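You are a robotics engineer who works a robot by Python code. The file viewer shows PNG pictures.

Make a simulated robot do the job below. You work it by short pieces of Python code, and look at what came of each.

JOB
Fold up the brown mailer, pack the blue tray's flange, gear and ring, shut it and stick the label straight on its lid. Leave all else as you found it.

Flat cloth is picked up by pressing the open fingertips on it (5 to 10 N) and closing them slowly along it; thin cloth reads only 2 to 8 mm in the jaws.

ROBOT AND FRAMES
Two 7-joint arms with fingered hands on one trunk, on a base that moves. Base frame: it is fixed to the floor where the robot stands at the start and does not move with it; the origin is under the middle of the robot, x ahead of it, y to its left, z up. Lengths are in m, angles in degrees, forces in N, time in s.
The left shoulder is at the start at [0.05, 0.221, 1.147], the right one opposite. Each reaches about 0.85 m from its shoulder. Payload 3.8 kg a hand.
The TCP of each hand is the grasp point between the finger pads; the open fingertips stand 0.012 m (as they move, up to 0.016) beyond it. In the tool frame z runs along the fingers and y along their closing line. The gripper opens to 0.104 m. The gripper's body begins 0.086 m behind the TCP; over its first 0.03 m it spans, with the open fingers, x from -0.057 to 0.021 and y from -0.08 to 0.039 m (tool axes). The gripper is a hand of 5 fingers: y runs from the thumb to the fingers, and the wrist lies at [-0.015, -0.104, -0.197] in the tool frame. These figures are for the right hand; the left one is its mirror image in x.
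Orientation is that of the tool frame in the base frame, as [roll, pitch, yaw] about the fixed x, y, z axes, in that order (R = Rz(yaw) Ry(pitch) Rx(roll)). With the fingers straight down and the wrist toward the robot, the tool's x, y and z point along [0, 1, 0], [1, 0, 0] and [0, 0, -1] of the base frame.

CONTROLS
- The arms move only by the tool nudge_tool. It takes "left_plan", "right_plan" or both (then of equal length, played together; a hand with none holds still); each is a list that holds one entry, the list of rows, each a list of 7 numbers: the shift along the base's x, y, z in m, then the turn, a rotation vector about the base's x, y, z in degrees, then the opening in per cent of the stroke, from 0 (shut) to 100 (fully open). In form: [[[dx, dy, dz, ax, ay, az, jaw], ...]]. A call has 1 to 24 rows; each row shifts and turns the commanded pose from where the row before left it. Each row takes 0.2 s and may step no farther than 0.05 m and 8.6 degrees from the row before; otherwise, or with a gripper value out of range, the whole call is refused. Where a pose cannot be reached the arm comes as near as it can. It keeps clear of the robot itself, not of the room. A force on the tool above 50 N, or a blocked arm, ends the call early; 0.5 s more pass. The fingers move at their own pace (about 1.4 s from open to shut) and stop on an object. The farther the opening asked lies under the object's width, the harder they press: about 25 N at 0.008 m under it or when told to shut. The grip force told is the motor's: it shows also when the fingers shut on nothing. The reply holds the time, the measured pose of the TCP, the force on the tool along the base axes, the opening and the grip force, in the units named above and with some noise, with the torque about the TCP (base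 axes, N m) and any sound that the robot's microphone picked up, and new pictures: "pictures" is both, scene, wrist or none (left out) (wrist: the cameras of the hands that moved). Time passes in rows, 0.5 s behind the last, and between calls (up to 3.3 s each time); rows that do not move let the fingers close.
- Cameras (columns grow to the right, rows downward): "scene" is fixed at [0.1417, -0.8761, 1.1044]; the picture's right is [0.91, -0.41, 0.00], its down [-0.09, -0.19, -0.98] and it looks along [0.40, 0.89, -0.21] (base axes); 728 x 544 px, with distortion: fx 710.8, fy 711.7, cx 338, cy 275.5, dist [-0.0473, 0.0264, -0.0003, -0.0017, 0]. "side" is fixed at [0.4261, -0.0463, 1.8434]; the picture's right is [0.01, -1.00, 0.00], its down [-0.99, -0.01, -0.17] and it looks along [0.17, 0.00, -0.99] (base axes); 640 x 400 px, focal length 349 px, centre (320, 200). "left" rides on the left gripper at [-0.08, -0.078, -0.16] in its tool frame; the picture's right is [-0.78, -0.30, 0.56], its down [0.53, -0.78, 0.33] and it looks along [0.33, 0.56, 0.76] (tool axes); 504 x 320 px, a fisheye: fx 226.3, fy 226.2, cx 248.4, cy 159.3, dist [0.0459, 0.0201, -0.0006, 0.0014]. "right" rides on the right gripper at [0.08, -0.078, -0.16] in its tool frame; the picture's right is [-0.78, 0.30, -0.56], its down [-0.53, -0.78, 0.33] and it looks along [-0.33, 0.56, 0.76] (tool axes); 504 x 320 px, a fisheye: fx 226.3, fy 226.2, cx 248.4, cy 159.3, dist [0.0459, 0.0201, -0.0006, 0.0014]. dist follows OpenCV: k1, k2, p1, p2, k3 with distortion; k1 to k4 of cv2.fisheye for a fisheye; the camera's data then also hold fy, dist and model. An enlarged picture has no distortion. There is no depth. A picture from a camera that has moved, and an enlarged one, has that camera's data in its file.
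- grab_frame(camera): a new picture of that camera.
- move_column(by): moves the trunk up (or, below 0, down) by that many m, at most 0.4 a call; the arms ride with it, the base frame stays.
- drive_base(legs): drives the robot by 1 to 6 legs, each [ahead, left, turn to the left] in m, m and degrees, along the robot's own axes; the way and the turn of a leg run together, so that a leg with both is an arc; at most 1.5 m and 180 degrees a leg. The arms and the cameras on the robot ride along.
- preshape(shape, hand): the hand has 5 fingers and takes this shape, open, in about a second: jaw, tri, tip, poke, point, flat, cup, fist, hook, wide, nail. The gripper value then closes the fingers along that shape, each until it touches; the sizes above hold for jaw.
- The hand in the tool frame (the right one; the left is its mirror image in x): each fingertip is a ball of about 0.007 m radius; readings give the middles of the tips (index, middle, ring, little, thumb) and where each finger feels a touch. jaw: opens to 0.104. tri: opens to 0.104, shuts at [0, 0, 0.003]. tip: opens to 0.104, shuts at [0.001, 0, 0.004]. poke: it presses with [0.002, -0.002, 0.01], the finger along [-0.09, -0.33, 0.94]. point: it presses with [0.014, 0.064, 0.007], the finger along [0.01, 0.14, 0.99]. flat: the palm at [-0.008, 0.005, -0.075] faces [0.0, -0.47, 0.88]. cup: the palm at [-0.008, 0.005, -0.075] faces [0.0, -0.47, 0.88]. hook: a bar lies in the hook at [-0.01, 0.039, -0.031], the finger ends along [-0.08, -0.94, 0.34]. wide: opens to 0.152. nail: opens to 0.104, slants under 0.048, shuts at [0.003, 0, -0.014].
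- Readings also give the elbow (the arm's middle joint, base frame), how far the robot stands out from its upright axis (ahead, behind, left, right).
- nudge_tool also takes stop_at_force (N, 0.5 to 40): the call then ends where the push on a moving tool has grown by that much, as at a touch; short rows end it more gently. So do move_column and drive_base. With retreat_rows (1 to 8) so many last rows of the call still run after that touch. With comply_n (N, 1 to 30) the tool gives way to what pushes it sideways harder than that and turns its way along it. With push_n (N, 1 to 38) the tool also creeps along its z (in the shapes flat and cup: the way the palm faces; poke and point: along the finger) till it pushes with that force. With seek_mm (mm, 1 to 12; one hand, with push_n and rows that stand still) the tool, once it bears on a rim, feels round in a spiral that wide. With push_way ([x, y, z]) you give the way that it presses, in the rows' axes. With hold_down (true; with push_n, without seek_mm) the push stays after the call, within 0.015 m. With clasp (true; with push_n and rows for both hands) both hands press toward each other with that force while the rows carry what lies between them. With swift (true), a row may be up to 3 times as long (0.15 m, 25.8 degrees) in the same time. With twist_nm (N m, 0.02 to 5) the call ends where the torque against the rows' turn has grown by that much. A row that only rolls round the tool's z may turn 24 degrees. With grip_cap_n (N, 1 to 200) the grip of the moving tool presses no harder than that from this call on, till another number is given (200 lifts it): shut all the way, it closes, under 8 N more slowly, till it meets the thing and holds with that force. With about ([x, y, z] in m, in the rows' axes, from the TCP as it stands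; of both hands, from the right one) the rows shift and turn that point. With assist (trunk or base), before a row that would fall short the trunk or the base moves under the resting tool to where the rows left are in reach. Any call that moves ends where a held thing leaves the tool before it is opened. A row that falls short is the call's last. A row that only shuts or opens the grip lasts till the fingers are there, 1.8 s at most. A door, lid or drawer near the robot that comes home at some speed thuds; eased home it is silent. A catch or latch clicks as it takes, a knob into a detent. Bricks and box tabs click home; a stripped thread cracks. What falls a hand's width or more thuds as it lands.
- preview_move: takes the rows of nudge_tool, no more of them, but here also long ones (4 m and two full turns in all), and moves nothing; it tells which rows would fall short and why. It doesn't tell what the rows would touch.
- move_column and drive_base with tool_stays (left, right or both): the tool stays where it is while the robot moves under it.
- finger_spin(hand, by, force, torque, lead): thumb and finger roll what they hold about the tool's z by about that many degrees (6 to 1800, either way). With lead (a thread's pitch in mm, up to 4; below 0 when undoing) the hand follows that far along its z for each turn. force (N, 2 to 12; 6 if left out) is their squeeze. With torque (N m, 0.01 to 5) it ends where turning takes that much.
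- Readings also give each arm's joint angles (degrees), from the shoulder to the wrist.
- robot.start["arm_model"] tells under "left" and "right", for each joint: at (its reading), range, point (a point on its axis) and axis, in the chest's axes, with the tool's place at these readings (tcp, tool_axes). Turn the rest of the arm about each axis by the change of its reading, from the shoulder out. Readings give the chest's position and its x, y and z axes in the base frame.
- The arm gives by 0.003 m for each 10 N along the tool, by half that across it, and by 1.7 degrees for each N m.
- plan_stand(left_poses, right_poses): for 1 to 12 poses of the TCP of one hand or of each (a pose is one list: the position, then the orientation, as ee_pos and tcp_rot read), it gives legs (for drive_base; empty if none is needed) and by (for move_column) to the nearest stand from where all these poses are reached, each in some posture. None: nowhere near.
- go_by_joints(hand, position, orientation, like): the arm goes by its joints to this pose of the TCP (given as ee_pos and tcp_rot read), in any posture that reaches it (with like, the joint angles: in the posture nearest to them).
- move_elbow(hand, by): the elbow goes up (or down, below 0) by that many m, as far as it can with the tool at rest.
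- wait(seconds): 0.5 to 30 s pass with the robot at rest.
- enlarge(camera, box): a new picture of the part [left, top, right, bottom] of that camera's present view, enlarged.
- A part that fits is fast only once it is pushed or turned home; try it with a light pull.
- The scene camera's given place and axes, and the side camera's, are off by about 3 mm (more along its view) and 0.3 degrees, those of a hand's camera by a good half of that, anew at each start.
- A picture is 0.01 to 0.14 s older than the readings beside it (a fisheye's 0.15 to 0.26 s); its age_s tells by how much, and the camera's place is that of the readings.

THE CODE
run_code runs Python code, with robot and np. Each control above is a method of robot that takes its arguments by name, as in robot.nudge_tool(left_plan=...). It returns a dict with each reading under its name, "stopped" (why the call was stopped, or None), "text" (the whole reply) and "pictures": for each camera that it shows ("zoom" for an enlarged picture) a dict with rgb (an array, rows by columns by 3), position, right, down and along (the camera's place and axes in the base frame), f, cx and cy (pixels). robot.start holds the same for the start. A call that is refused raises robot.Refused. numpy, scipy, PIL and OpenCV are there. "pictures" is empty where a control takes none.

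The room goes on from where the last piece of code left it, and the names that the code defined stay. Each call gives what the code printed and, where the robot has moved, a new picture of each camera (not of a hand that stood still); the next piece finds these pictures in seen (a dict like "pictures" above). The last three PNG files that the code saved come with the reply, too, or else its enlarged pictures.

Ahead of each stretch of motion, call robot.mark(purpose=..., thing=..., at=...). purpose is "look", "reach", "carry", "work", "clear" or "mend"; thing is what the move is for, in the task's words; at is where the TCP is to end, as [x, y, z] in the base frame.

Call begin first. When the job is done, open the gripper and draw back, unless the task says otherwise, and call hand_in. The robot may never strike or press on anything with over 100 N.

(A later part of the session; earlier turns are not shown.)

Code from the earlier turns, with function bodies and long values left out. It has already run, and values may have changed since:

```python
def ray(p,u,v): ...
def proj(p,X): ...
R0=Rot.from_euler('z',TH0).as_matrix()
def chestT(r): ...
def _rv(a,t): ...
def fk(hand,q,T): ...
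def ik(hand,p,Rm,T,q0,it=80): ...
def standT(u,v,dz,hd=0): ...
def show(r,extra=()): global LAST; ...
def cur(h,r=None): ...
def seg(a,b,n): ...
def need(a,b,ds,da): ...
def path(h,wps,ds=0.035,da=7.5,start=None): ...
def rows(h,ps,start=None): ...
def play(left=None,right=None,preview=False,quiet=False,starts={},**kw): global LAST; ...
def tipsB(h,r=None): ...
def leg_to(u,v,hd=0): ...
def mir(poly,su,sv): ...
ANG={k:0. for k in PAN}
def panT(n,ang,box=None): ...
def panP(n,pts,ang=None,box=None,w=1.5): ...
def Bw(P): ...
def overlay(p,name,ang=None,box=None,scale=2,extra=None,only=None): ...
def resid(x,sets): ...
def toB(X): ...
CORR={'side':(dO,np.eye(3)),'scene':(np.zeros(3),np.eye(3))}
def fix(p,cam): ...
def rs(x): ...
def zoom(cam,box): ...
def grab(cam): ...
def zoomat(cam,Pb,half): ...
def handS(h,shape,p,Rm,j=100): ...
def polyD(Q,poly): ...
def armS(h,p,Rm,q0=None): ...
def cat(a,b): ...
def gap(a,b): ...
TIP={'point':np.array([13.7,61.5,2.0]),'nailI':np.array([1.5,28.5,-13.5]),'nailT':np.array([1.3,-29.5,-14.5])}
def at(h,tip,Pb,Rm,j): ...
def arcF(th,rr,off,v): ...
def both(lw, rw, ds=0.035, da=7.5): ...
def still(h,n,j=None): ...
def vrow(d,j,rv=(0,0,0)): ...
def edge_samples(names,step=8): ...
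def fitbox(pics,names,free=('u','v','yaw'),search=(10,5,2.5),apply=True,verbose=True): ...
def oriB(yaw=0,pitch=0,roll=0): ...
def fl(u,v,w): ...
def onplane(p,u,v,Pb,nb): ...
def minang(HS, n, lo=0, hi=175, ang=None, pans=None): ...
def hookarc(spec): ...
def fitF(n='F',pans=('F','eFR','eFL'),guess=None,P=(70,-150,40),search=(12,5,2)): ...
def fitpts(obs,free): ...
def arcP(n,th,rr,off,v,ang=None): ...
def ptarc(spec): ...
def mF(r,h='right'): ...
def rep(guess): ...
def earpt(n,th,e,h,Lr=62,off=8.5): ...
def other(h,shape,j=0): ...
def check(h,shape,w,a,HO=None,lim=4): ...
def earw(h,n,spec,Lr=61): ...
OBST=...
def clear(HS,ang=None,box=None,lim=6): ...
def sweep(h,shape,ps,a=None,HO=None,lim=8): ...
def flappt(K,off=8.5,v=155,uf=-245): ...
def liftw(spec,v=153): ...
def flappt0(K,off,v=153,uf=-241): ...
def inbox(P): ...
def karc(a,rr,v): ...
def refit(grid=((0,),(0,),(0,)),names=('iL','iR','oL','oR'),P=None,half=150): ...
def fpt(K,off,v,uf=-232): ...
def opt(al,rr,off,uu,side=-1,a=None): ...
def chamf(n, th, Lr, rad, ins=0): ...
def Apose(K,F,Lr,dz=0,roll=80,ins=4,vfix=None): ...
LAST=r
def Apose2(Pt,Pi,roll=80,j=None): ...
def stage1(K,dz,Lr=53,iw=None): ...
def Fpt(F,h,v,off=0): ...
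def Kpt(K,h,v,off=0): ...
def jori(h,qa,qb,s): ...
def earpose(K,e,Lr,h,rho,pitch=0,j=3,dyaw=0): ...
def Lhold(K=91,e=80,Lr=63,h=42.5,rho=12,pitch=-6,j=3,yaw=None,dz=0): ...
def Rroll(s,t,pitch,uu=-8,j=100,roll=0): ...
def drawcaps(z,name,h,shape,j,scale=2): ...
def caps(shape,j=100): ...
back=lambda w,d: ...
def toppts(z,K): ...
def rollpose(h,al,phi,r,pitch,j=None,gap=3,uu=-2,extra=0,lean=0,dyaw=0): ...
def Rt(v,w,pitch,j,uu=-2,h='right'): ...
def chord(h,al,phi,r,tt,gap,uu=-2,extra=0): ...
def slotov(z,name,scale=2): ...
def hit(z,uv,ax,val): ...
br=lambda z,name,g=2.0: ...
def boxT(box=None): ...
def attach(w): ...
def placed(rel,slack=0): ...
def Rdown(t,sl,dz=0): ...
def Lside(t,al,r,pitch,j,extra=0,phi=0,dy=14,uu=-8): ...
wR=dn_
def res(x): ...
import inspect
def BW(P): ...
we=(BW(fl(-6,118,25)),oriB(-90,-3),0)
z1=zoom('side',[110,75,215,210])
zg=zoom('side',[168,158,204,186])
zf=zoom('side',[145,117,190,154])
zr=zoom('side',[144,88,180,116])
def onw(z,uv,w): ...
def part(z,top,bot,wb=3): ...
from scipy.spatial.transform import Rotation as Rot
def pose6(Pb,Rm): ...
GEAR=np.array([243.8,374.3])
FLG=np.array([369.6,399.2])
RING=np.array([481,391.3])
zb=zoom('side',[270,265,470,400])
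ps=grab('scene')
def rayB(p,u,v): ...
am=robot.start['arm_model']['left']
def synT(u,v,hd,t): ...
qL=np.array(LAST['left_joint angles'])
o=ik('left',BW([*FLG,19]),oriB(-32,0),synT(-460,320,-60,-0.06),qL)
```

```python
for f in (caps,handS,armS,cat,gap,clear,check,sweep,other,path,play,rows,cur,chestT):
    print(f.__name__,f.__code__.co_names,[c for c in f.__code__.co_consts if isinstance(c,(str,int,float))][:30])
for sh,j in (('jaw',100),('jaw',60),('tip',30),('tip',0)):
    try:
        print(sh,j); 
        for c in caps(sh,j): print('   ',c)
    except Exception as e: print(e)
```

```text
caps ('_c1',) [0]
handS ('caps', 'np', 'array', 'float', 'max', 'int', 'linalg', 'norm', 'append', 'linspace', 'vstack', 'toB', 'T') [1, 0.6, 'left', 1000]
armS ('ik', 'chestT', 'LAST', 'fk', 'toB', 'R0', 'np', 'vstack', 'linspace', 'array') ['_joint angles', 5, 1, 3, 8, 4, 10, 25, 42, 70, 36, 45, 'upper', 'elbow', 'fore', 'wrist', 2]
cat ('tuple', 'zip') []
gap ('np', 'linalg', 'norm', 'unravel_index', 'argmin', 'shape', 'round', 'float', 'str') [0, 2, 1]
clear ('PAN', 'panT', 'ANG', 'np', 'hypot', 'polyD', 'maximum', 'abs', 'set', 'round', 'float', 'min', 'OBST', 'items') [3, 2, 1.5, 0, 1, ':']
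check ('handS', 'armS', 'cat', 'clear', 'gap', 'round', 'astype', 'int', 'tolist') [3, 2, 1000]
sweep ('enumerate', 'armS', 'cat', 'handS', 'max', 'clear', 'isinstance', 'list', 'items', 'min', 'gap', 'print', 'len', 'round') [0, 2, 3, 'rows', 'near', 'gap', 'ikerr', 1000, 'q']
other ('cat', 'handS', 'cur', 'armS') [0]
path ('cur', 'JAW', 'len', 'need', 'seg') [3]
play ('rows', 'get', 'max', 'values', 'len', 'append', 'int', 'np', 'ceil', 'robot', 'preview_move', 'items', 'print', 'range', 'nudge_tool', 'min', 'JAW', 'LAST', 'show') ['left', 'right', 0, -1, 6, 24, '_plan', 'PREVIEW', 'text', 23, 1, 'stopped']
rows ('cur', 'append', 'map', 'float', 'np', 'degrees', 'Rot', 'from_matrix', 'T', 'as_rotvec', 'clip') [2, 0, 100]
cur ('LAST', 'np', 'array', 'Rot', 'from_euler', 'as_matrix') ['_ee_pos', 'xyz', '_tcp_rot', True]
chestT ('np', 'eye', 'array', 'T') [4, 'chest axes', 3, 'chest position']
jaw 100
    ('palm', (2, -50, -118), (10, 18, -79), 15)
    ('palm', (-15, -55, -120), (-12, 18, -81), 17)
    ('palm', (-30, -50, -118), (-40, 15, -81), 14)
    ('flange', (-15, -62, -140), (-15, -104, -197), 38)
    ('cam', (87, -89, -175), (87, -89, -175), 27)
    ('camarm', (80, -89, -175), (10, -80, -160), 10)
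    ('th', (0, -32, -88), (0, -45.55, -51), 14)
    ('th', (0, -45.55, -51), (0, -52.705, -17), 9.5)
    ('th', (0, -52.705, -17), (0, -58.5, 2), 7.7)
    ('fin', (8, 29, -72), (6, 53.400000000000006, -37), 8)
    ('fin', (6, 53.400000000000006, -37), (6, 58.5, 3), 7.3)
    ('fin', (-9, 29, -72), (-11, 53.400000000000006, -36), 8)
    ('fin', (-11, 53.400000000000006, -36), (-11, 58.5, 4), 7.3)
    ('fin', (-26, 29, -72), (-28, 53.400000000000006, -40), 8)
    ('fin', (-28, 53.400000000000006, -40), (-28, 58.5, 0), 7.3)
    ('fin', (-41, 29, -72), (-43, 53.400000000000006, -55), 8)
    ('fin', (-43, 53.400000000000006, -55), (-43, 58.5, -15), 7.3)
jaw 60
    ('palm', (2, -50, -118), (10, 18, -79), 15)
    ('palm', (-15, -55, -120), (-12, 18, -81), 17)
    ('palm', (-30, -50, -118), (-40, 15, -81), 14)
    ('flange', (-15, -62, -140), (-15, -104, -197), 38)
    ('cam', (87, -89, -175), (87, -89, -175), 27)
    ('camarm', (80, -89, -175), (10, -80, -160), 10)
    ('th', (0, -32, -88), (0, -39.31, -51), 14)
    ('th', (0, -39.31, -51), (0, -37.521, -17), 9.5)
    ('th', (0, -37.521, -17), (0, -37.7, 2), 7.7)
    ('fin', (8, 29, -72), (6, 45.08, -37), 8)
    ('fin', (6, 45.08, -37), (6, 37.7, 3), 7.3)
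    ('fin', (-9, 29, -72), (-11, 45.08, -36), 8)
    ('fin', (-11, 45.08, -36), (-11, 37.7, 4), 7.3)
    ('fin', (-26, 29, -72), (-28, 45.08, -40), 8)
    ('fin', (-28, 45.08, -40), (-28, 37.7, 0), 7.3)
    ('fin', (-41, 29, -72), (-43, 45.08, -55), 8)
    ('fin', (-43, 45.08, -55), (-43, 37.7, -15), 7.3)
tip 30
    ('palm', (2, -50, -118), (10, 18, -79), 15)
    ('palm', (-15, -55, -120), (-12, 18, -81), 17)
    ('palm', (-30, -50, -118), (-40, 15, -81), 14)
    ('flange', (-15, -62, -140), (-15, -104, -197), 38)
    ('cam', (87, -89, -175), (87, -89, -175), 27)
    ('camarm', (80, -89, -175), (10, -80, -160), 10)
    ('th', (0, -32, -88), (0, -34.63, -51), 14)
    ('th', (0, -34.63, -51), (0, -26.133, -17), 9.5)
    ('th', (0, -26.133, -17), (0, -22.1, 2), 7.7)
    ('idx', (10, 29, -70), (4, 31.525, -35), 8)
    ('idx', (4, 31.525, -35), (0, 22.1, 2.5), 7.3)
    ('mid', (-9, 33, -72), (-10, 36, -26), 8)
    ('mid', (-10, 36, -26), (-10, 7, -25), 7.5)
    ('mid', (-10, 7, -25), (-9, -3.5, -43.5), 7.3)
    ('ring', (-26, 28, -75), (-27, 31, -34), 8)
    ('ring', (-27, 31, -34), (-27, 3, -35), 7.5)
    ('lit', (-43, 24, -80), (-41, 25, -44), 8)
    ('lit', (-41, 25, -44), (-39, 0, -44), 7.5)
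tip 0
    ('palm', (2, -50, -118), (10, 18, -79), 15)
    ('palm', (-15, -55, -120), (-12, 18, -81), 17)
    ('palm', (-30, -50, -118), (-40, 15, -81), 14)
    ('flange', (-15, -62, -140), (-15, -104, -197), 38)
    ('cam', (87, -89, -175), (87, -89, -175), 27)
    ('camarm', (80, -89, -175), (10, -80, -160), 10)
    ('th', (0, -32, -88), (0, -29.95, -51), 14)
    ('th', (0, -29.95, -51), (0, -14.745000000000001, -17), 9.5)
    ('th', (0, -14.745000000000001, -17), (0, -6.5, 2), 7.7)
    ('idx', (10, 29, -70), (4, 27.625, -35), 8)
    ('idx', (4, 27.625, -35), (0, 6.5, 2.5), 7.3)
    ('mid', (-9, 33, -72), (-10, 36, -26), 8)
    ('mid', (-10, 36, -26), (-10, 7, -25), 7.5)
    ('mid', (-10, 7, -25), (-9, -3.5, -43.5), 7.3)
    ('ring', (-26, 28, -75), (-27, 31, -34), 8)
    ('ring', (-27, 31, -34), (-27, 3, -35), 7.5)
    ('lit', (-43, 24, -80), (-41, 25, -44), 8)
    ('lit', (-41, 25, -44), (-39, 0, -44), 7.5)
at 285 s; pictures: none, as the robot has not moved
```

```python
import contextlib,copy
@contextlib.contextmanager
def stand(u,v,hd,t,qL=None,qR=None):
    global LAST
    old=LAST; L=dict(LAST); T=synT(u,v,hd,t); L['chest position']=T[:3,3].tolist(); L['chest axes']=T[:3,:3].T.tolist()
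    if qL is not None: L['left_joint angles']=list(qL)
    if qR is not None: L['right_joint angles']=list(qR)
    LAST=L
    try: yield
    finally: LAST=old
KNEE=OBST.pop('knee',None)
def yx(yaw): a=np.radians(yaw); return np.array([np.cos(a),np.sin(a)]),np.array([-np.sin(a),np.cos(a)])
def P3(xy,w): return BW([xy[0],xy[1],w])
gF=(P3(FLG-2.5*yx(-32)[1],19.5),oriB(-32,0),100)
gG=(P3(GEAR-4*yx(-45)[1],19.5),oriB(-45,0),64)
gR=(P3(RING-20.5*yx(-8)[0],18),oriB(-8,0),26)
for st in [(-460,320,-60,-0.06),(-460,280,-60,-0.06),(-460,250,-60,-0.10),(-455,300,-50,-0.10),(-460,280,-60,0.0)]:
    T=synT(*st); sh=np.asarray(toB(T[:3,:3]@np.array([0.0397,0.2211,0])+T[:3,3])).reshape(3)
    print(st,'shoulder',sh.round(0))
    q=qL
    for nm,g in (('F',gF),('G',gG),('R',gR),('box',(BW(fl(5,-30,19.5)),oriB(-120,0),90)),('boxup',(BW(fl(5,40,130)),oriB(-120,0),90))):
        o=ik('left',g[0],g[1],T,q); q=o[0]
        wr=np.asarray(toB(o[3][5])).reshape(3)
        print('   ',nm,o[0].round(0),'err',round(o[1]*1000,1),'reach',np.linalg.norm(wr-sh).round(0),'elbow',np.asarray(toB(o[3][3])).reshape(3).round(0))
```

```text
(-460, 320, -60, -0.06) shoulder [-234.  370.  237.]
    F [-24.  63.  62.  75.  69. -69. -10.] err 0.0 reach 528.0 elbow [-23. 551. 142.]
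    G [-30.  44.  71. 107.  70. -79. -12.] err 0.0 reach 418.0 elbow [-99. 585.  90.]
    R [-21.  92.  23.  46.  90. -48.  13.] err 0.1 reach 595.0 elbow [ 36. 485. 242.]
    box [-42. 126.  41. 102. 130. -36. -38.] err 0.1 reach 437.0 elbow [ 43. 340. 329.]
    boxup [-18. 112.  36. 113. 127. -54. -30.] err 0.1 reach 394.0 elbow [ 36. 430. 335.]
(-460, 280, -60, -0.06) shoulder [-234.  330.  237.]
    F [-27.  62.  68.  72.  71. -70. -16.] err 0.0 reach 536.0 elbow [-30. 519. 142.]
    G [-33.  42.  76. 104.  73. -80. -18.] err 0.0 reach 428.0 elbow [-112.  554.   91.]
    R [-21.  88.  32.  43.  85. -51.   6.] err 0.1 reach 599.0 elbow [ 31. 456. 227.]
    box [-34. 119.  34. 110. 127. -36. -37.] err 0.0 reach 407.0 elbow [ 45. 340. 329.]
    boxup [ -6. 103.  28. 119. 122. -59. -28.] err 0.1 reach 368.0 elbow [ 34. 429. 304.]
(-460, 250, -60, -0.1) shoulder [-228.  290.  195.]
    F [-29.  63.  79.  70.  72. -76. -20.] err 0.0 reach 542.0 elbow [-26. 487. 114.]
    G [-32.  43.  86. 102.  76. -87. -21.] err 0.1 reach 436.0 elbow [-106.  519.   59.]
    R [-27.  84.  57.  42.  75. -60.  -0.] err 0.1 reach 601.0 elbow [ 31. 428. 181.]
    box [-22. 107.  34. 117. 119. -47. -30.] err 0.0 reach 374.0 elbow [ 50. 356. 265.]
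    boxup [  0.  91.  37. 122. 118. -75. -23.] err 0.1 reach 352.0 elbow [ 39. 410. 214.]
(-455, 300, -50, -0.1) shoulder [-233.  379.  195.]
    F [ -8.  74.  45.  76.  74. -70.  -7.] err 0.0 reach 526.0 elbow [-15. 566. 133.]
    G [-14.  54.  61. 107.  70. -85.  -9.] err 0.0 reach 416.0 elbow [-79. 586.  55.]
    R [-32. 109.  23.  47. 109. -45.  13.] err 0.1 reach 593.0 elbow [ 37. 482. 249.]
    box [ 67.  37. -38. 100.  78. -85. -23.] err 0.1 reach 444.0 elbow [ 26. 324.  68.]
    boxup [ 74.  44. -28. 109.  90. -98. -15.] err 0.0 reach 411.0 elbow [ 45. 346. 108.]
(-460, 280, -60, 0.0) shoulder [-243.  347.  299.]
    F [-26.  62.  56.  68.  72. -61. -17.] err 0.0 reach 548.0 elbow [-37. 526. 193.]
    G [-37.  41.  67. 101.  71. -69. -18.] err 0.0 reach 440.0 elbow [-126.  570.  149.]
    R [ 34.  76. -12.  32.  70. -50.   2.] err 0.1 reach 612.0 elbow [ 31. 436. 243.]
    box [-52. 122.  39. 103. 128. -30. -42.] err 0.0 reach 433.0 elbow [ 42. 325. 364.]
    boxup [-23. 104.  30. 117. 119. -50. -32.] err 0.2 reach 375.0 elbow [ 32. 428. 361.]
at 285 s; pictures: none, as the robot has not moved
```

```python
from scipy.interpolate import PchipInterpolator
from scipy.spatial.transform import Slerp
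def flow(wps,ns):
    t=np.concatenate([[0],np.cumsum(ns)]); P=np.array([np.asarray(w[0]).reshape(3) for w in wps])
    f=PchipInterpolator(t,P,axis=0) if len(wps)>2 else (lambda s: P[0]+(P[1]-P[0])*s/t[-1])
    S=Slerp(t,Rot.from_matrix([w[1] for w in wps])); J=[w[2] for w in wps]
    return [(np.array(f(s)),S([s])[0].as_matrix(),float(np.interp(s,t,J))) for s in range(1,int(t[-1])+1)]
def steps(ps,start):
    a=[start]+list(ps); 
    return (round(max(np.linalg.norm(y[0]-x[0]) for x,y in zip(a,a[1:]))*1000,1), round(max(np.degrees(Rot.from_matrix(y[1]@x[1].T).magnitude()) for x,y in zip(a,a[1:])),1))
def RB(z,y):
    z=np.array(z,float); z/=np.linalg.norm(z); y=np.array(y,float); y-=z*(y@z); y/=np.linalg.norm(y)
    return R0@np.column_stack([np.cross(y,z),y,z])
def TB(p): return np.asarray(toB(np.asarray(p).reshape(3))).reshape(3)
print(np.round(R0,3), np.abs(RB((0,0,-1),(1,0,0))-oriB(0,0)).max())
pl,Rl=cur('left'); sL=(pl+R0@np.array([0,-0.002,-0.012]),we[1],0)
sR=(np.asarray(wR[0]).reshape(3),wR[1],60)
Lw=[sL,(BW([-36,95,27]),we[1],18),(BW([-36,97,36]),we[1],28),(BW([-33,102,108]),we[1],34),(BW([10,190,150]),oriB(-75,0),60),(BW([130,365,150]),oriB(-38,0),100)]
Lp=flow(Lw,[2,2,3,4,10])
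parkR=RB((0.0,0.80,-0.6),(1,0,0))
Rw=[sR,(BW([-29,-133.4,19]),wR[1],60),(BW([-29,-134,34]),wR[1],58),(BW([-27,-137,108]),wR[1],55),(BW([-35,-230,160]),oriB(80,0,8),45),(BW([-100,-320,240]),parkR,30)]
Rp=flow(Rw,[2,2,3,4,10])
print(steps(Lp,sL),steps(Rp,sR))
print(sweep('left','jaw',Lp[3:],ANG)); print(sweep('right','jaw',Rp[3:],ANG))
```

```text
[[ 0.95  -0.311  0.   ]
 [ 0.311  0.95   0.   ]
 [ 0.     0.     1.   ]] 0.026990462107268687
(np.float64(32.7), np.float64(3.8)) (np.float64(32.8), np.float64(9.1))
rows 18 near {'iL:fin': (4.9, 1), 'sL:fin': (7.1, 2)} gap (999,) ikerr 0 q [ 70.  32. -27.  43.  64. -77. -44.]
None
rows 18 near {'fR:cam': (7.5, 0)} gap (999,) ikerr 0 q [ 36. 106. -46. 109. 164. -38. -15.]
None
at 285 s; pictures: none, as the robot has not moved
```

```python
T=chestT(LAST); qR=np.array(LAST['right_joint angles'])
for tgt,Rm in (([-100,-320,240],parkR),([-100,-290,240],parkR),([-90,-290,200],oriB(35,0,25)),([-90,-300,200],oriB(20,0,35))):
  for seed in (qR,np.array([30,30,-20,90,110,-60,0])):
    o=ik('right',BW(tgt),Rm,T,seed); print(tgt,o[0].round(0),round(o[1]*1000,1),'elbow',TB(o[3][3]).round(0),'wrist',TB(o[3][5]).round(0))
print(TB(LAST['right_elbow']),TB(LAST['left_elbow']))
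```

```text
[-100, -320, 240] [ 36. 106. -46. 109. 164. -38. -15.] 0.1 elbow [-521. -498.  436.] wrist [-204. -487.  346.]
[-100, -320, 240] [-15.  63.  33. 109. 111. -63.  19.] 0.0 elbow [-520. -480.  254.] wrist [-204. -487.  346.]
[-100, -290, 240] [ 31. 107. -41. 114. 164. -33. -13.] 0.0 elbow [-517. -497.  443.] wrist [-204. -457.  346.]
[-100, -290, 240] [-16.  64.  31. 114. 109. -59.  23.] 0.0 elbow [-520. -481.  255.] wrist [-204. -457.  346.]
[-90, -290, 200] [ 38.  75. -26. 100. 113. -73. -14.] 0.0 elbow [-435. -491.  316.] wrist [-116. -430.  372.]
[-90, -290, 200] [ 29.  66. -10. 100. 104. -81. -11.] 0.0 elbow [-426. -476.  272.] wrist [-116. -430.  372.]
[-90, -300, 200] [ 25.  85. -21. 102. 125. -59.  -7.] 0.0 elbow [-467. -502.  349.] wrist [-141. -455.  353.]
[-90, -300, 200] [ 13.  70.   2. 102. 109. -71.  -0.] 0.0 elbow [-460. -486.  278.] wrist [-141. -455.  353.]
[-299.5364 -360.8726  217.3   ] [-325.4627  341.315   172.7   ]
at 285 s; pictures: none, as the robot has not moved
```

```python
Rw=[sR,(BW([-29,-133.4,19]),wR[1],60),(BW([-29,-134,34]),wR[1],58),(BW([-27,-137,108]),wR[1],55),(BW([-35,-220,150]),oriB(84,0,6),45),(BW([-90,-305,195]),oriB(35,0,25),30)]
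Rp=flow(Rw,[2,2,3,4,10])
print(steps(Rp,sR)); sweep('right','jaw',Rp[3:],ANG)
robot.mark(purpose="clear",thing="brown mailer",at=[float(x) for x in Lp[-1][0]])
r=play(left=Lp,right=Rp,starts={'left':sL,'right':sR})
print(TB(r['left_elbow']),TB(r['right_elbow']))
```

```text
(np.float64(29.8), np.float64(5.2))
rows 18 near {'fR:cam': (7.5, 0)} gap (999,) ikerr 0 q [ 39.  77. -28.  98. 115. -72. -17.]
t 289.7 stopped: None
  left B [126.3 363.3 147.5] F [-0.3 -0.6  0.6] w 0.0992 g 0.1 jaw q [ 67.  33. -25.  47.  64. -77. -43.]
     idx [169.3 324.  144. ] thumb [ 78.6 398.8 146.3]
  right B [ -90.8 -304.8  193.5] F [ 0.9 -0.2 -0.1] w 0.0314 g 0.0 jaw q [ 39.  79. -29.  99. 117. -70. -18.]
     idx [ -77.7 -286.4  193. ] thumb [-110.8 -318.2  190.7]
  * left joints allow a turn about the tool's z of [10.0, -120.0]
  * right joints allow a turn about the tool's z of [190.0, -70.0]
[-266.9889  378.1369  282.    ] [-437.8376 -495.1834  328.1   ]
at 290 s; pictures: scene, right, left, side
```

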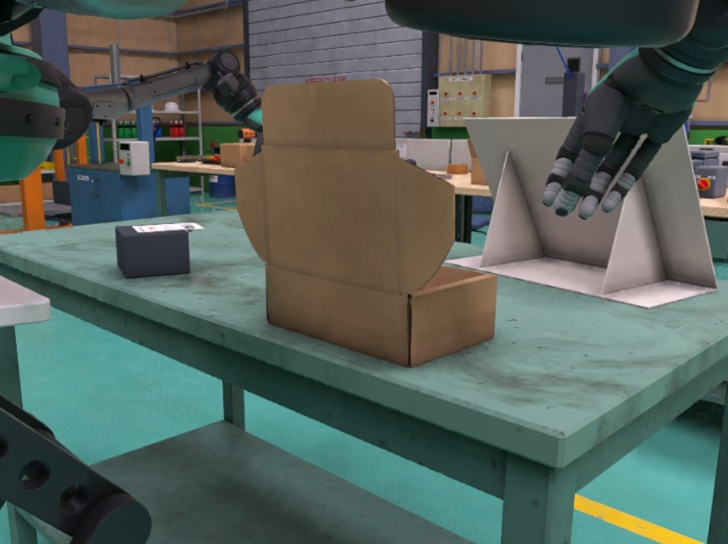

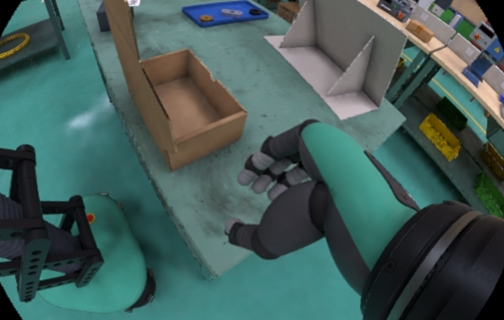

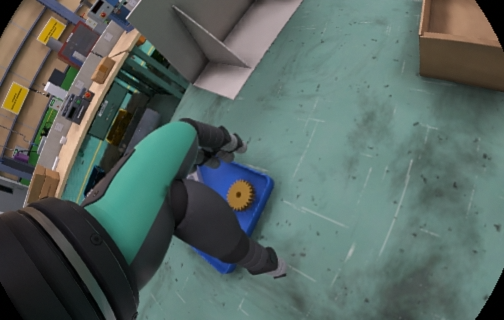

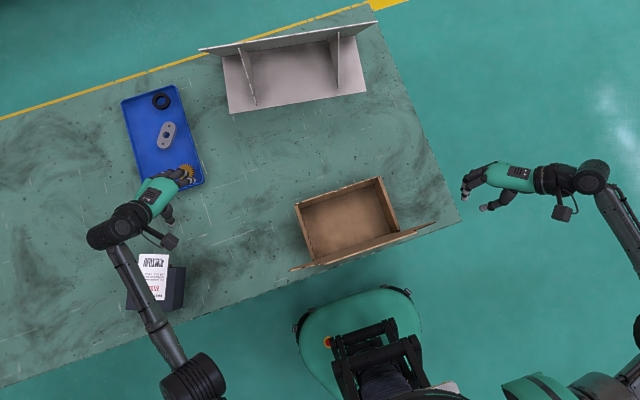

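```python
zs=zoom('side',[280,165,445,280]); zt=zoom('right',[175,0,275,35]); zl=zoom('left',[180,150,300,280])
```

```text
at 290 s; pictures: 611_zoom.png, 612_zoom.png, 613_zoom.png
```

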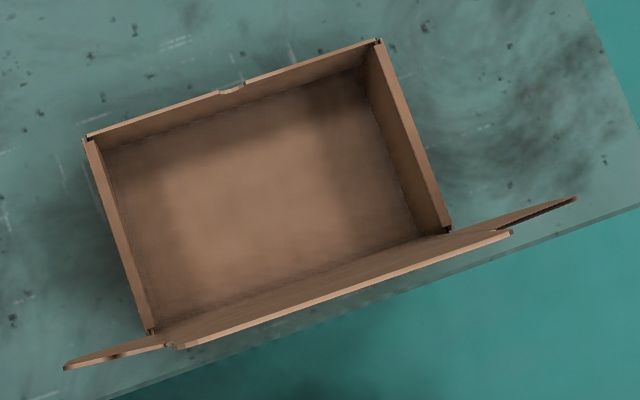

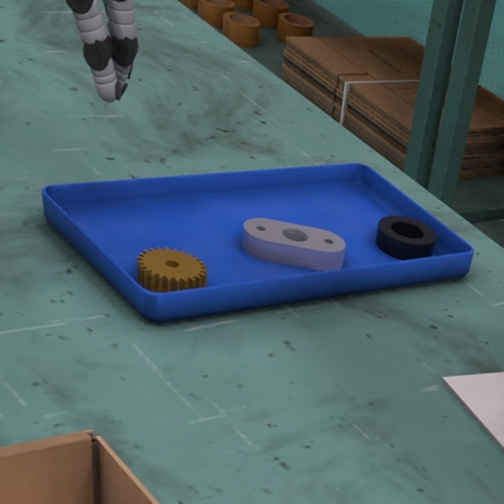

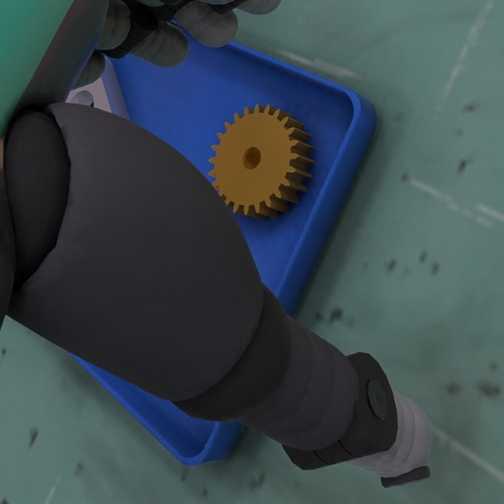

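```python
def zray(z,uv):
    o=TB(z['position']); d=np.array(z['along'])+np.array(z['right'])*(uv[0]-z['cx'])/z['f']+np.array(z['down'])*(uv[1]-z['cy'])/z['f']
    d=R0.T@d; return o,d/np.linalg.norm(d)
def ztri(obs):
    A=np.zeros((3,3));b=np.zeros(3);rs=[zray(z,uv) for z,uv in obs]
    for o,d in rs: M=np.eye(3)-np.outer(d,d);A+=M;b+=M@o
    X=np.linalg.solve(A,b); return X.round(1),[round(float(np.linalg.norm(np.cross(X-o,d))),1) for o,d in rs]
print('gear',ztri([(zg,(301,203)),(zt,(171.5,264)),(zl,(252,158))]),ztri([(zg,(301,203)),(zl,(252,158))]),ztri([(zg,(301,203)),(zt,(171.5,264))]))
print('flange',ztri([(zf,(306,194)),(zt,(294.5,235))]),ztri([(zf,(339,98)),(zt,(328,241))]),ztri([(zf,(272,290)),(zt,(261,228.5))]))
print('ring',ztri([(zr,(297,177)),(zt,(406.5,230))]))
print('rim',ztri([(z1,(446,316)),(zt,(150,295))]),ztri([(z1,(358,28)),(zt,(473,250))]))
for uv in [(84,137),(380,38),(452,228),(148,336),(232,89)]: print(uv,onw(zs,uv,79).round(1), np.round(inbox(onw(zs,uv,79)),1))
```

```text
gear (array([248.4, 376.8,  17.6]), [5.1, 4.2, 3.7]) (array([244. , 376.5,  21.3]), [3.8, 3.8]) (array([245.9, 371.8,  20.7]), [3.7, 3.7])
flange (array([372.9, 396.8,  18.6]), [4.4, 4.4]) (array([396.7, 382.1,  18.4]), [4.1, 4.1]) (array([349.3, 411.6,  19. ]), [4.8, 4.8])
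ring (array([485.1, 389.1,  16.2]), [4.5, 4.5])
rim (array([199.6, 321.1,  27.7]), [4.1, 4.1]) (array([516.7, 333.6,  21.8]), [3.1, 3.1])
(84, 137) [48.1 97.6 79. ] [[ 79.2 119.7  79. ]]
(380, 38) [  53.6 -143.4   79. ] [[  77.9 -121.3   79. ]]
(452, 228) [-101.7 -147.    79. ] [[ -77.5 -120.5   79. ]]
(148, 336) [-109.5   95.4   79. ] [[-78.4 122.   79. ]]
(232, 89) [ 49.7 -21.7  79. ] [[77.4  0.4 79. ]]
at 290 s; pictures: none, as the robot has not moved
```

```python
print(CORR)
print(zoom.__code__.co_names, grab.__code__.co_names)
for w in (14,17,20): print(w,'side',onw(zg,(301,203),w).round(1),'left',onw(zl,(252,158),w).round(1),'right',onw(zt,(171.5,264),w).round(1))
print(ztri([(zt,(171.5,264)),(zl,(252,158))]))
# check the hand cameras on the mailer's far-left top corner
print('corner',ztri([(zs,(84,137)),(zt,(92,432))]), onw(zt,(92,432),79))
print(TB(zl['position']),TB(zt['position']),TB(zg['position']))
```

```text
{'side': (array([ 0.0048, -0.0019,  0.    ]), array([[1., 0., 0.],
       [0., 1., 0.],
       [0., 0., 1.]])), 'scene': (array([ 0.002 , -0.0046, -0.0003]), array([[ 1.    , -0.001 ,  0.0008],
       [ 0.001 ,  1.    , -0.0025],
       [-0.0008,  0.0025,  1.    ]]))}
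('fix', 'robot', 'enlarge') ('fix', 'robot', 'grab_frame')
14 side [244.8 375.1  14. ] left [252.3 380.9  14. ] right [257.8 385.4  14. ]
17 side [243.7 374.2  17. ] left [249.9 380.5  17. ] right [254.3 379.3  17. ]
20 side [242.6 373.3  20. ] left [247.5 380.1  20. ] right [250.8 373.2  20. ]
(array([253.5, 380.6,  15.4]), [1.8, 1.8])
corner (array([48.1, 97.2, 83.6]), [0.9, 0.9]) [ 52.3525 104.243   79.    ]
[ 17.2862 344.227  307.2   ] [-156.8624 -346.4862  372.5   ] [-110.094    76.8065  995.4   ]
at 290 s; pictures: none, as the robot has not moved
```

```python
def arc(a,b,n=12):
    # constant-twist arc from stand a to stand b (u,v,hd)
    dth=np.radians(b[2]-a[2]); h0=np.radians(a[2]); d=np.array(b[:2],float)-np.array(a[:2],float)
    c,s=np.cos(h0),np.sin(h0); dl=np.array([c*d[0]+s*d[1],-s*d[0]+c*d[1]])
    def V(t): return np.array([[np.sin(t),-(1-np.cos(t))],[1-np.cos(t),np.sin(t)]])/t if abs(t)>1e-6 else np.eye(2)
    vv=np.linalg.solve(V(dth),dl); out=[]
    for k in range(1,n+1):
        f=k/n; q=V(dth*f)@vv*f; out.append((a[0]+c*q[0]-s*q[1],a[1]+s*q[0]+c*q[1],a[2]+(b[2]-a[2])*f))
    return vv,out
def here():
    x,y,h=LAST['robot x, y, heading']; p=TB([x,y,0.848]); return (p[0],p[1],h-18.14)
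print(here(), leg_to(-455,300,-65), arc(here(),(-455,300,-65))[0])
pL,RLc=cur('left'); pR,RRc=cur('right'); T0=chestT(LAST); q=np.array(LAST['left_joint angles']); qR=np.array(LAST['right_joint angles'])
for st in arc(here(),(-455,300,-65),10)[1]:
    T=synT(*st,0.07); o=ik('left',pL,RLc,T,q); q=o[0]
    f=fk('right',qR,T)
    print(np.round(st),q.round(0),round(o[1]*1000,1),'elbL',TB(o[3][3]).round(0),'| R tcp',TB(f[0]).round(0),'elb',TB(f[2][3]).round(0))
qLn=q.copy()
```

```text
(np.float64(-533.7836892172796), np.float64(9.066599088699668), 0.16000000000000014) [-0.09449034105932581, 0.30393798765587665, -65.15624669665502] [-94.481 303.943]
[-542.   40.   -6.] [ 59.  41. -22.  59.  65. -77. -35.] 0.0 elbL [-268.  418.  264.] | R tcp [-139. -319.  196.] elb [-507. -472.  329.]
[-546.   71.  -13.] [ 49.  49. -17.  70.  67. -76. -28.] 0.1 elbL [-266.  456.  254.] | R tcp [-186. -331.  196.] elb [-570. -441.  329.]
[-546.  103.  -19.] [ 36.  58. -10.  79.  70. -74. -21.] 0.1 elbL [-261.  497.  254.] | R tcp [-235. -337.  196.] elb [-629. -403.  329.]
[-543.  135.  -26.] [ 17.  67.   3.  88.  75. -69. -14.] 0.0 elbL [-254.  539.  269.] | R tcp [-284. -338.  196.] elb [-683. -359.  329.]
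[-537.  166.  -32.] [ -9.  67.  27.  97.  74. -68.  -8.] 0.1 elbL [-243.  567.  269.] | R tcp [-333. -334.  196.] elb [-731. -309.  329.]
[-527.  196.  -39.] [-19.  58.  43. 105.  68. -74.  -6.] 0.0 elbL [-230.  573.  237.] | R tcp [-381. -323.  196.] elb [-774. -253.  329.]
[-513.  225.  -45.] [-26.  49.  54. 112.  63. -79.  -4.] 0.0 elbL [-218.  576.  212.] | R tcp [-427. -308.  196.] elb [-810. -194.  329.]
[-497.  252.  -52.] [-31.  40.  63. 120.  61. -83.  -3.] 0.1 elbL [-207.  577.  194.] | R tcp [-472. -287.  196.] elb [-839. -130.  329.]
[-477.  277.  -58.] [-35.  31.  70. 127.  60. -85.  -2.] 0.0 elbL [-199.  578.  181.] | R tcp [-513. -261.  196.] elb [-860.  -64.  329.]
[-455.  300.  -65.] [-38.  21.  77. 133.  60. -87.  -1.] 0.0 elbL [-194.  576.  172.] | R tcp [-552. -231.  196.] elb [-874.    5.  329.]
at 290 s; pictures: none, as the robot has not moved
```

```python
robot.mark(purpose="reach",thing="flange",at=[float(x) for x in BW([374,403,20])])
lg=leg_to(-458,300,-65)
r=robot.drive_base(legs=[[float(x) for x in lg]],tool_stays='left'); LAST=r; show(r); print(here(),TB(r['left_elbow']),TB(r['right_elbow']))
```

```text
t 293.6 stopped: None
  left B [124.9 366.4 147.6] F [ 0.2 -0.7  0.6] w 0.0992 g 0.1 jaw q [ 27.  63.  -4.  84.  73. -72. -17.]
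     idx [168.3 327.4 143.8] thumb [ 76.  401.9 145.5]
  right B [-260.6 -340.1  194.3] F [ 0.1 -0.1 -0.2] w 0.031 g 0.1 jaw q [ 39.  79. -29.  99. 117. -70. -18.]
     idx [-241.4 -328.1  193.9] thumb [-284.3 -344.8  191.4]
  * cut short leg 1
(np.float64(-545.5203034420815), np.float64(121.93334302391816), -23.14) [-258.1878  519.3159  261.6   ] [-656.1666 -382.7026  328.5   ]
at 294 s; pictures: scene, right, left, side
```

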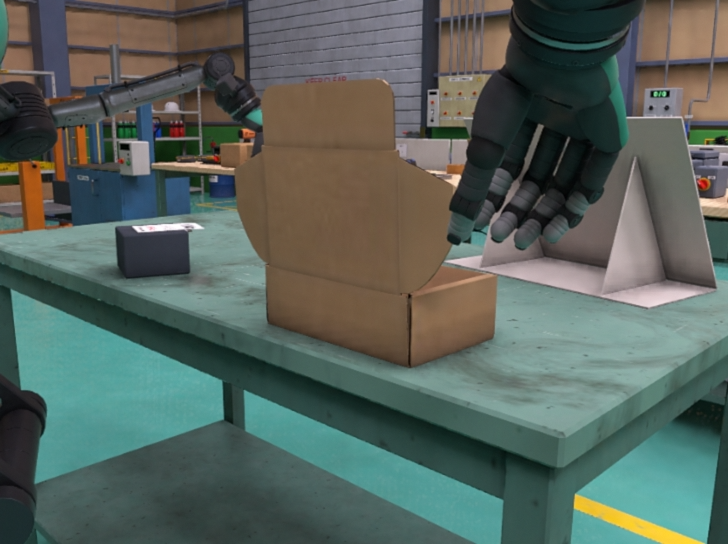

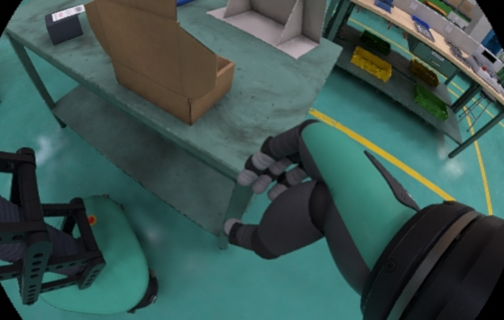

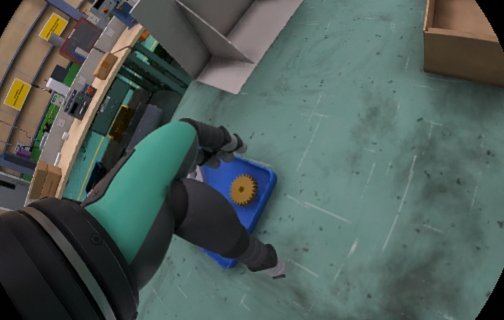

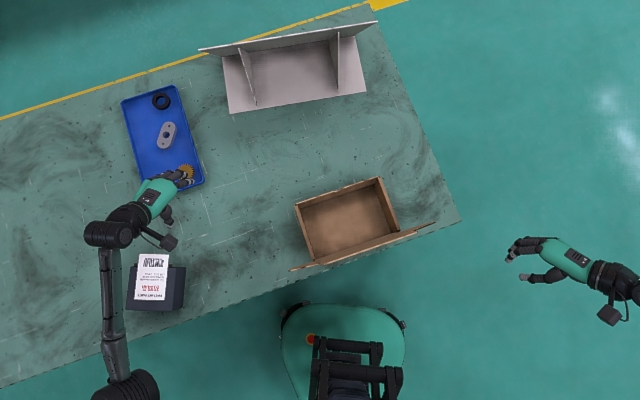

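```python
print(r['text'])
```

```text
time: 293.6
left_ee_pos: [0.5641, 0.3002, 0.9956]
left_tcp_rot: [-179.9, -0.2, 72.2]
left_contact_force: [0.4, -0.6, 0.6]
left_wrist_torque: [0.0, 0.02, 0.02]
left_grip_width: 0.0992
left_grasp_force: 0.1
left_shape: jaw
left_fingertips: [[-0.0061, 0.058, 0.0037], [0.0109, 0.0588, 0.0047], [0.0263, 0.0604, 0.0004], [0.0429, 0.0566, -0.0199], [0.0, -0.0605, 0.0022]]
left_joint angles: [26.7, 63.2, -3.6, 84.4, 72.6, -71.5, -17.0]
left_elbow: [0.1524, 0.3262, 1.1096]
right_ee_pos: [0.4177, -0.4912, 1.0423]
right_tcp_rot: [179.8, -25.1, 122.1]
right_contact_force: [0.1, -0.1, -0.2]
right_wrist_torque: [0.02, 0.03, 0.03]
right_grip_width: 0.031
right_grasp_force: 0.1
right_shape: jaw
right_fingertips: [[0.0061, 0.0215, 0.0034], [-0.0109, 0.023, 0.0039], [-0.0278, 0.0221, 0.0015], [-0.0418, 0.0252, -0.0119], [-0.0002, -0.0241, 0.003]]
right_joint angles: [38.7, 78.7, -29.3, 98.8, 116.9, -70.4, -18.0]
right_elbow: [0.0551, -0.6549, 1.1765]
trunk travel left (down, up): [-0.295, 0.161]
robot x, y, heading: [0.0031, -0.1409, -5.0]
stands out: [0.601, 0.343, 0.571, 0.57]
chest position: [-0.0055, -0.1431, 1.2243]
chest axes: [[0.9942, -0.0813, -0.0698], [0.0816, 0.9967, 0.0006], [0.0695, -0.0062, 0.9976]]
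cut short: leg 1
at 294 s; pictures: none, as the robot has not moved
```

```python
lg=leg_to(-458,300,-65); print(lg)
r=robot.drive_base(legs=[[float(x) for x in lg]],tool_stays='left'); LAST=r; show(r); print(here(),TB(r['left_elbow']),TB(r['right_elbow']))
```

```text
[-0.06235284582778291, 0.19307555217695302, -41.85624669665502]
t 300.0 stopped: None
  left B [129.  377.7 146.8] F [ 0.1 -0.   0. ] w 0.0993 g 0.0 jaw q [-35.  21.  77. 132.  58. -90.  -3.]
     idx [172.8 339.3 142.7] thumb [ 79.5 412.6 145. ]
  right B [-541.8 -234.   193. ] F [ 0.1  0.2 -0.1] w 0.031 g 0.0 jaw q [ 39.  79. -29.  99. 117. -70. -18.]
     idx [-519.5 -237.7  192.5] thumb [-562.7 -222.   190.2]
(np.float64(-457.21731106269107), np.float64(300.1993003372687), -63.74) [-196.1306  572.8532  163.7   ] [-866.9418   -1.829   331.6   ]
at 300 s; pictures: scene, right, left, side
```

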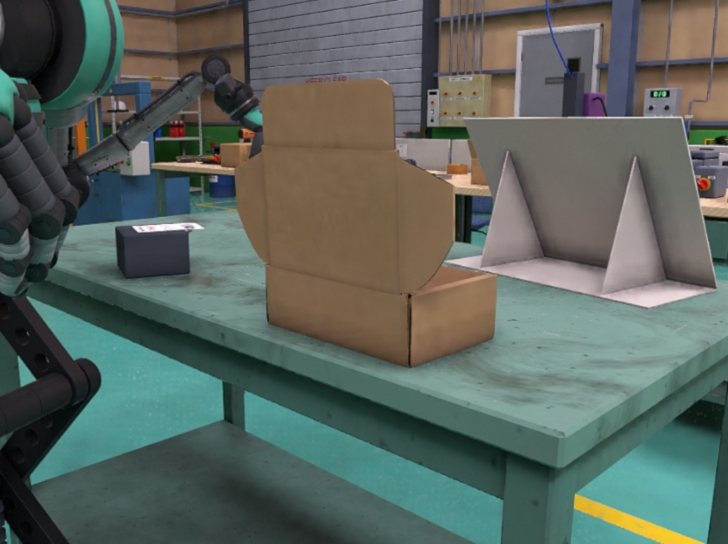

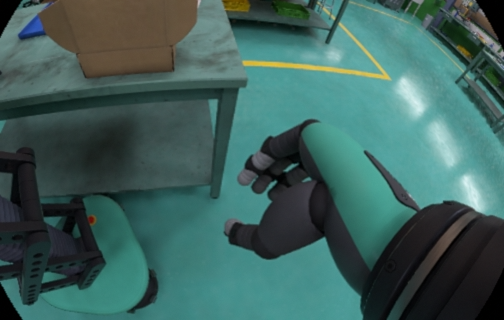

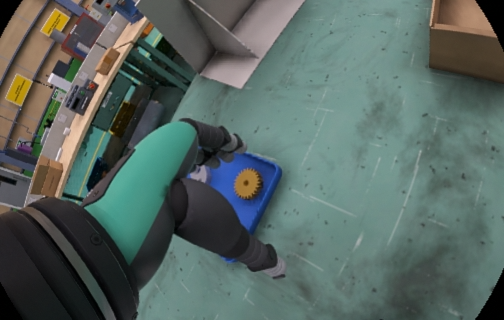

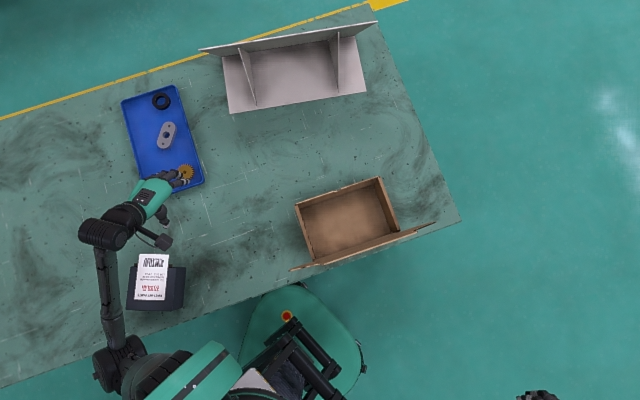

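```python
zl2=zoom('left',[185,140,300,230])
sL=cur('left')+(100,)
FLG2=FLG+np.array([6,5])
pre=(P3(FLG2-2.5*yx(-32)[1]+np.array([-8,0]),75),oriB(-33.5,0),100)
Lp=flow([sL,(BW([300,392,125]),oriB(-35,0),100),pre],[5,4])
print(steps(Lp,sL)); sweep('left','jaw',Lp,ANG,lim=60)
q=np.array(LAST['left_joint angles'])
for p in Lp: o=ik('left',p[0],p[1],chestT(LAST),q); q=o[0]; print(q.round(0),TB(o[3][3]).round(0))
```

```text
(np.float64(42.5), np.float64(0.4))
rows 9 near {'disp:elbow': (43.9, 1), 'label:elbow': (53.9, 2), 'tray:fin': (42.7, 8), 'tray:th': (44.3, 8)} gap (999,) ikerr 0 q [-18.  54.  58.  68.  60. -66. -21.]
[-33.  28.  76. 123.  58. -88.  -5.] [-162.  568.  173.]
[-31.  33.  74. 114.  57. -85.  -7.] [-134.  563.  182.]
[-29.  38.  72. 106.  57. -83.  -9.] [-111.  558.  191.]
[-28.  42.  70.  98.  57. -80. -11.] [-92. 551. 200.]
[-26.  45.  68.  91.  57. -78. -13.] [-76. 545. 208.]
[-24.  48.  66.  85.  58. -75. -15.] [-63. 539. 215.]
[-22.  51.  64.  79.  58. -72. -17.] [-52. 532. 221.]
[-20.  53.  61.  73.  59. -69. -19.] [-43. 525. 225.]
[-18.  54.  58.  68.  60. -66. -21.] [-37. 519. 228.]
at 300 s; pictures: 618_zoom.png
```

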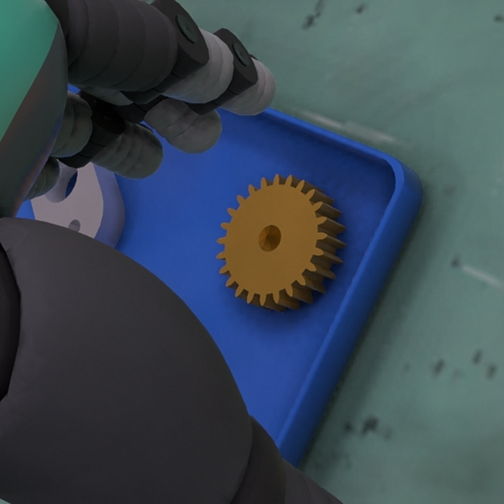

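```python
print('gear',onw(zl2,(270,238),17),'flange hole',onw(zl2,(74,227),17))
robot.mark(purpose="reach",thing="flange",at=[float(x) for x in BW([374,403,20])])
r=play(left=Lp); print(TB(r['left_elbow']))
pc=grab('left')
print(proj(pc,BW([*FLG2,17])))
```

```text
gear [246.4631 376.3105  17.    ] flange hole [350.0637 416.4826  17.    ]
t 302.7 stopped: None
  left B [364.  403.4  74.3] F [ 0.6 -0.1  0.4] w 0.0993 g 0.0 jaw q [-18.  53.  58.  69.  58. -67. -21.]
     idx [410.  367.5  70.6] thumb [312.7 435.4  72.1]
  right B [-541.6 -233.9  193.1] F [-0.2 -0.6 -0.4] w 0.031 g 0.1 jaw q [ 39.  79. -29.  99. 117. -70. -18.]
     idx [-519.3 -237.5  192.6] thumb [-562.5 -221.9  190.3]
  * left joints allow a turn about the tool's z of [40.0, -130.0]
[-38.239  517.4296 224.2   ]
[[274.1719 208.065 ]]
at 303 s; pictures: scene, left, side
```

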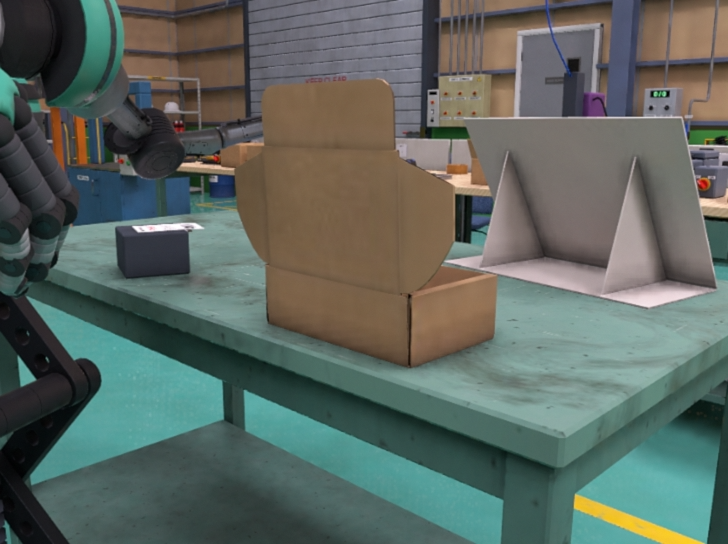

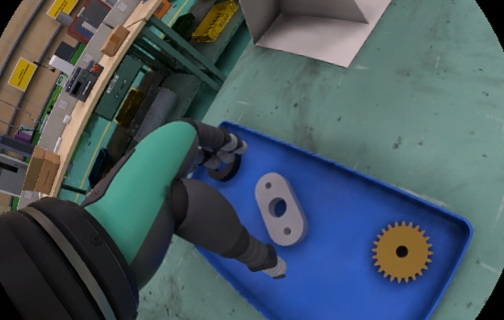

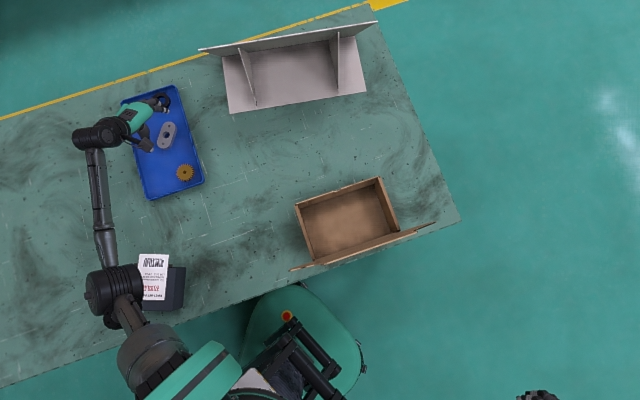

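```python
za=zoom('left',[232,162,326,256]); zb2=zoom('left',[360,210,450,300]); zc=zoom('left',[190,115,270,195])
```

```text
at 303 s; pictures: 622_zoom.png, 623_zoom.png, 624_zoom.png
```

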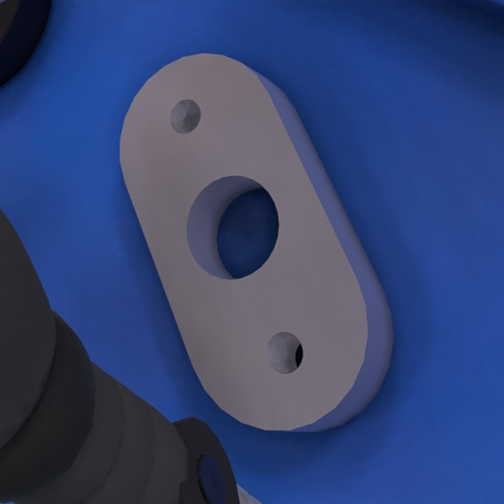

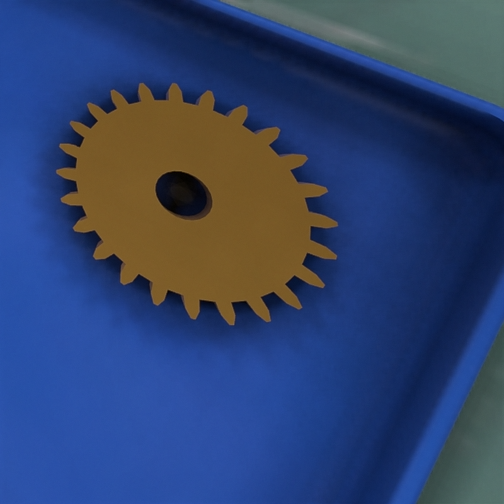

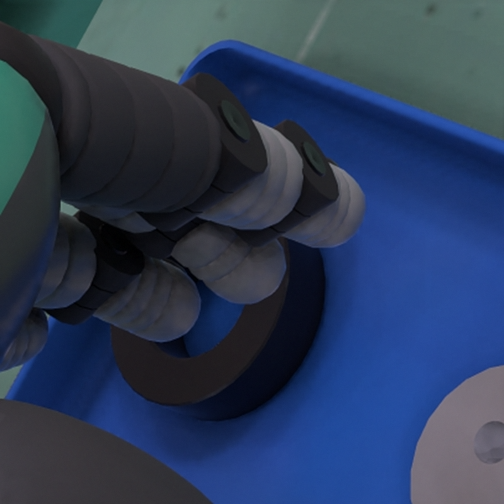

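```python
print('gear',ztri([(zl2,(270,238)),(zb2,(183.5,195.5))]), onw(zb2,(183.5,195.5),17))
print('fl hole',ztri([(zl2,(74,227)),(za,(285,353))]))
for w in (15,17,19):
    a=onw(za,(185,116),w);b=onw(za,(285,353),w);c=onw(za,(233,227),w)
    print(w,a.round(1),b.round(1),c.round(1),np.linalg.norm(a-b).round(1),np.degrees(np.arctan2(*(a-b)[1::-1])).round(1))
# flange height: centre hole top/bottom edge
print(part(za,(233,227),(262,232),3))
pts=np.array([onw(zc,uv,16)[:2] for uv in [(113,335),(122,378),(150,401),(185,406),(230,382),(268,335),(287,280)]])
A_=np.c_[2*pts,np.ones(len(pts))]; s_=np.linalg.lstsq(A_,(pts**2).sum(1),rcond=None)[0]; print('ring',s_[:2],np.sqrt(s_[2]+s_[:2]@s_[:2]))
```

```text
gear (array([244.4, 376. ,  19.6]), [0.1, 0.1]) [244.2656 375.8761  17.    ]
fl hole (array([346.9, 415.9,  19.8]), [0.1, 0.1])
15 [398.1 386.8  15. ] [348.9 417.   15. ] [373.2 401.8  15. ] 57.7 -31.5
17 [396.8 386.7  17. ] [348.  416.6  17. ] [372.1 401.5  17. ] 57.2 -31.5
19 [395.5 386.6  19. ] [347.2 416.2  19. ] [371.1 401.3  19. ] 56.7 -31.5
(array([372.6225, 400.5126,   3.    ]), (np.float64(1.1069841717906106), np.float64(16.5)), array([372.3788, 401.5925,  16.5   ]))
ring [485.5718 394.3567] 25.85110904807132
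at 303 s; pictures: none, as the robot has not moved
```

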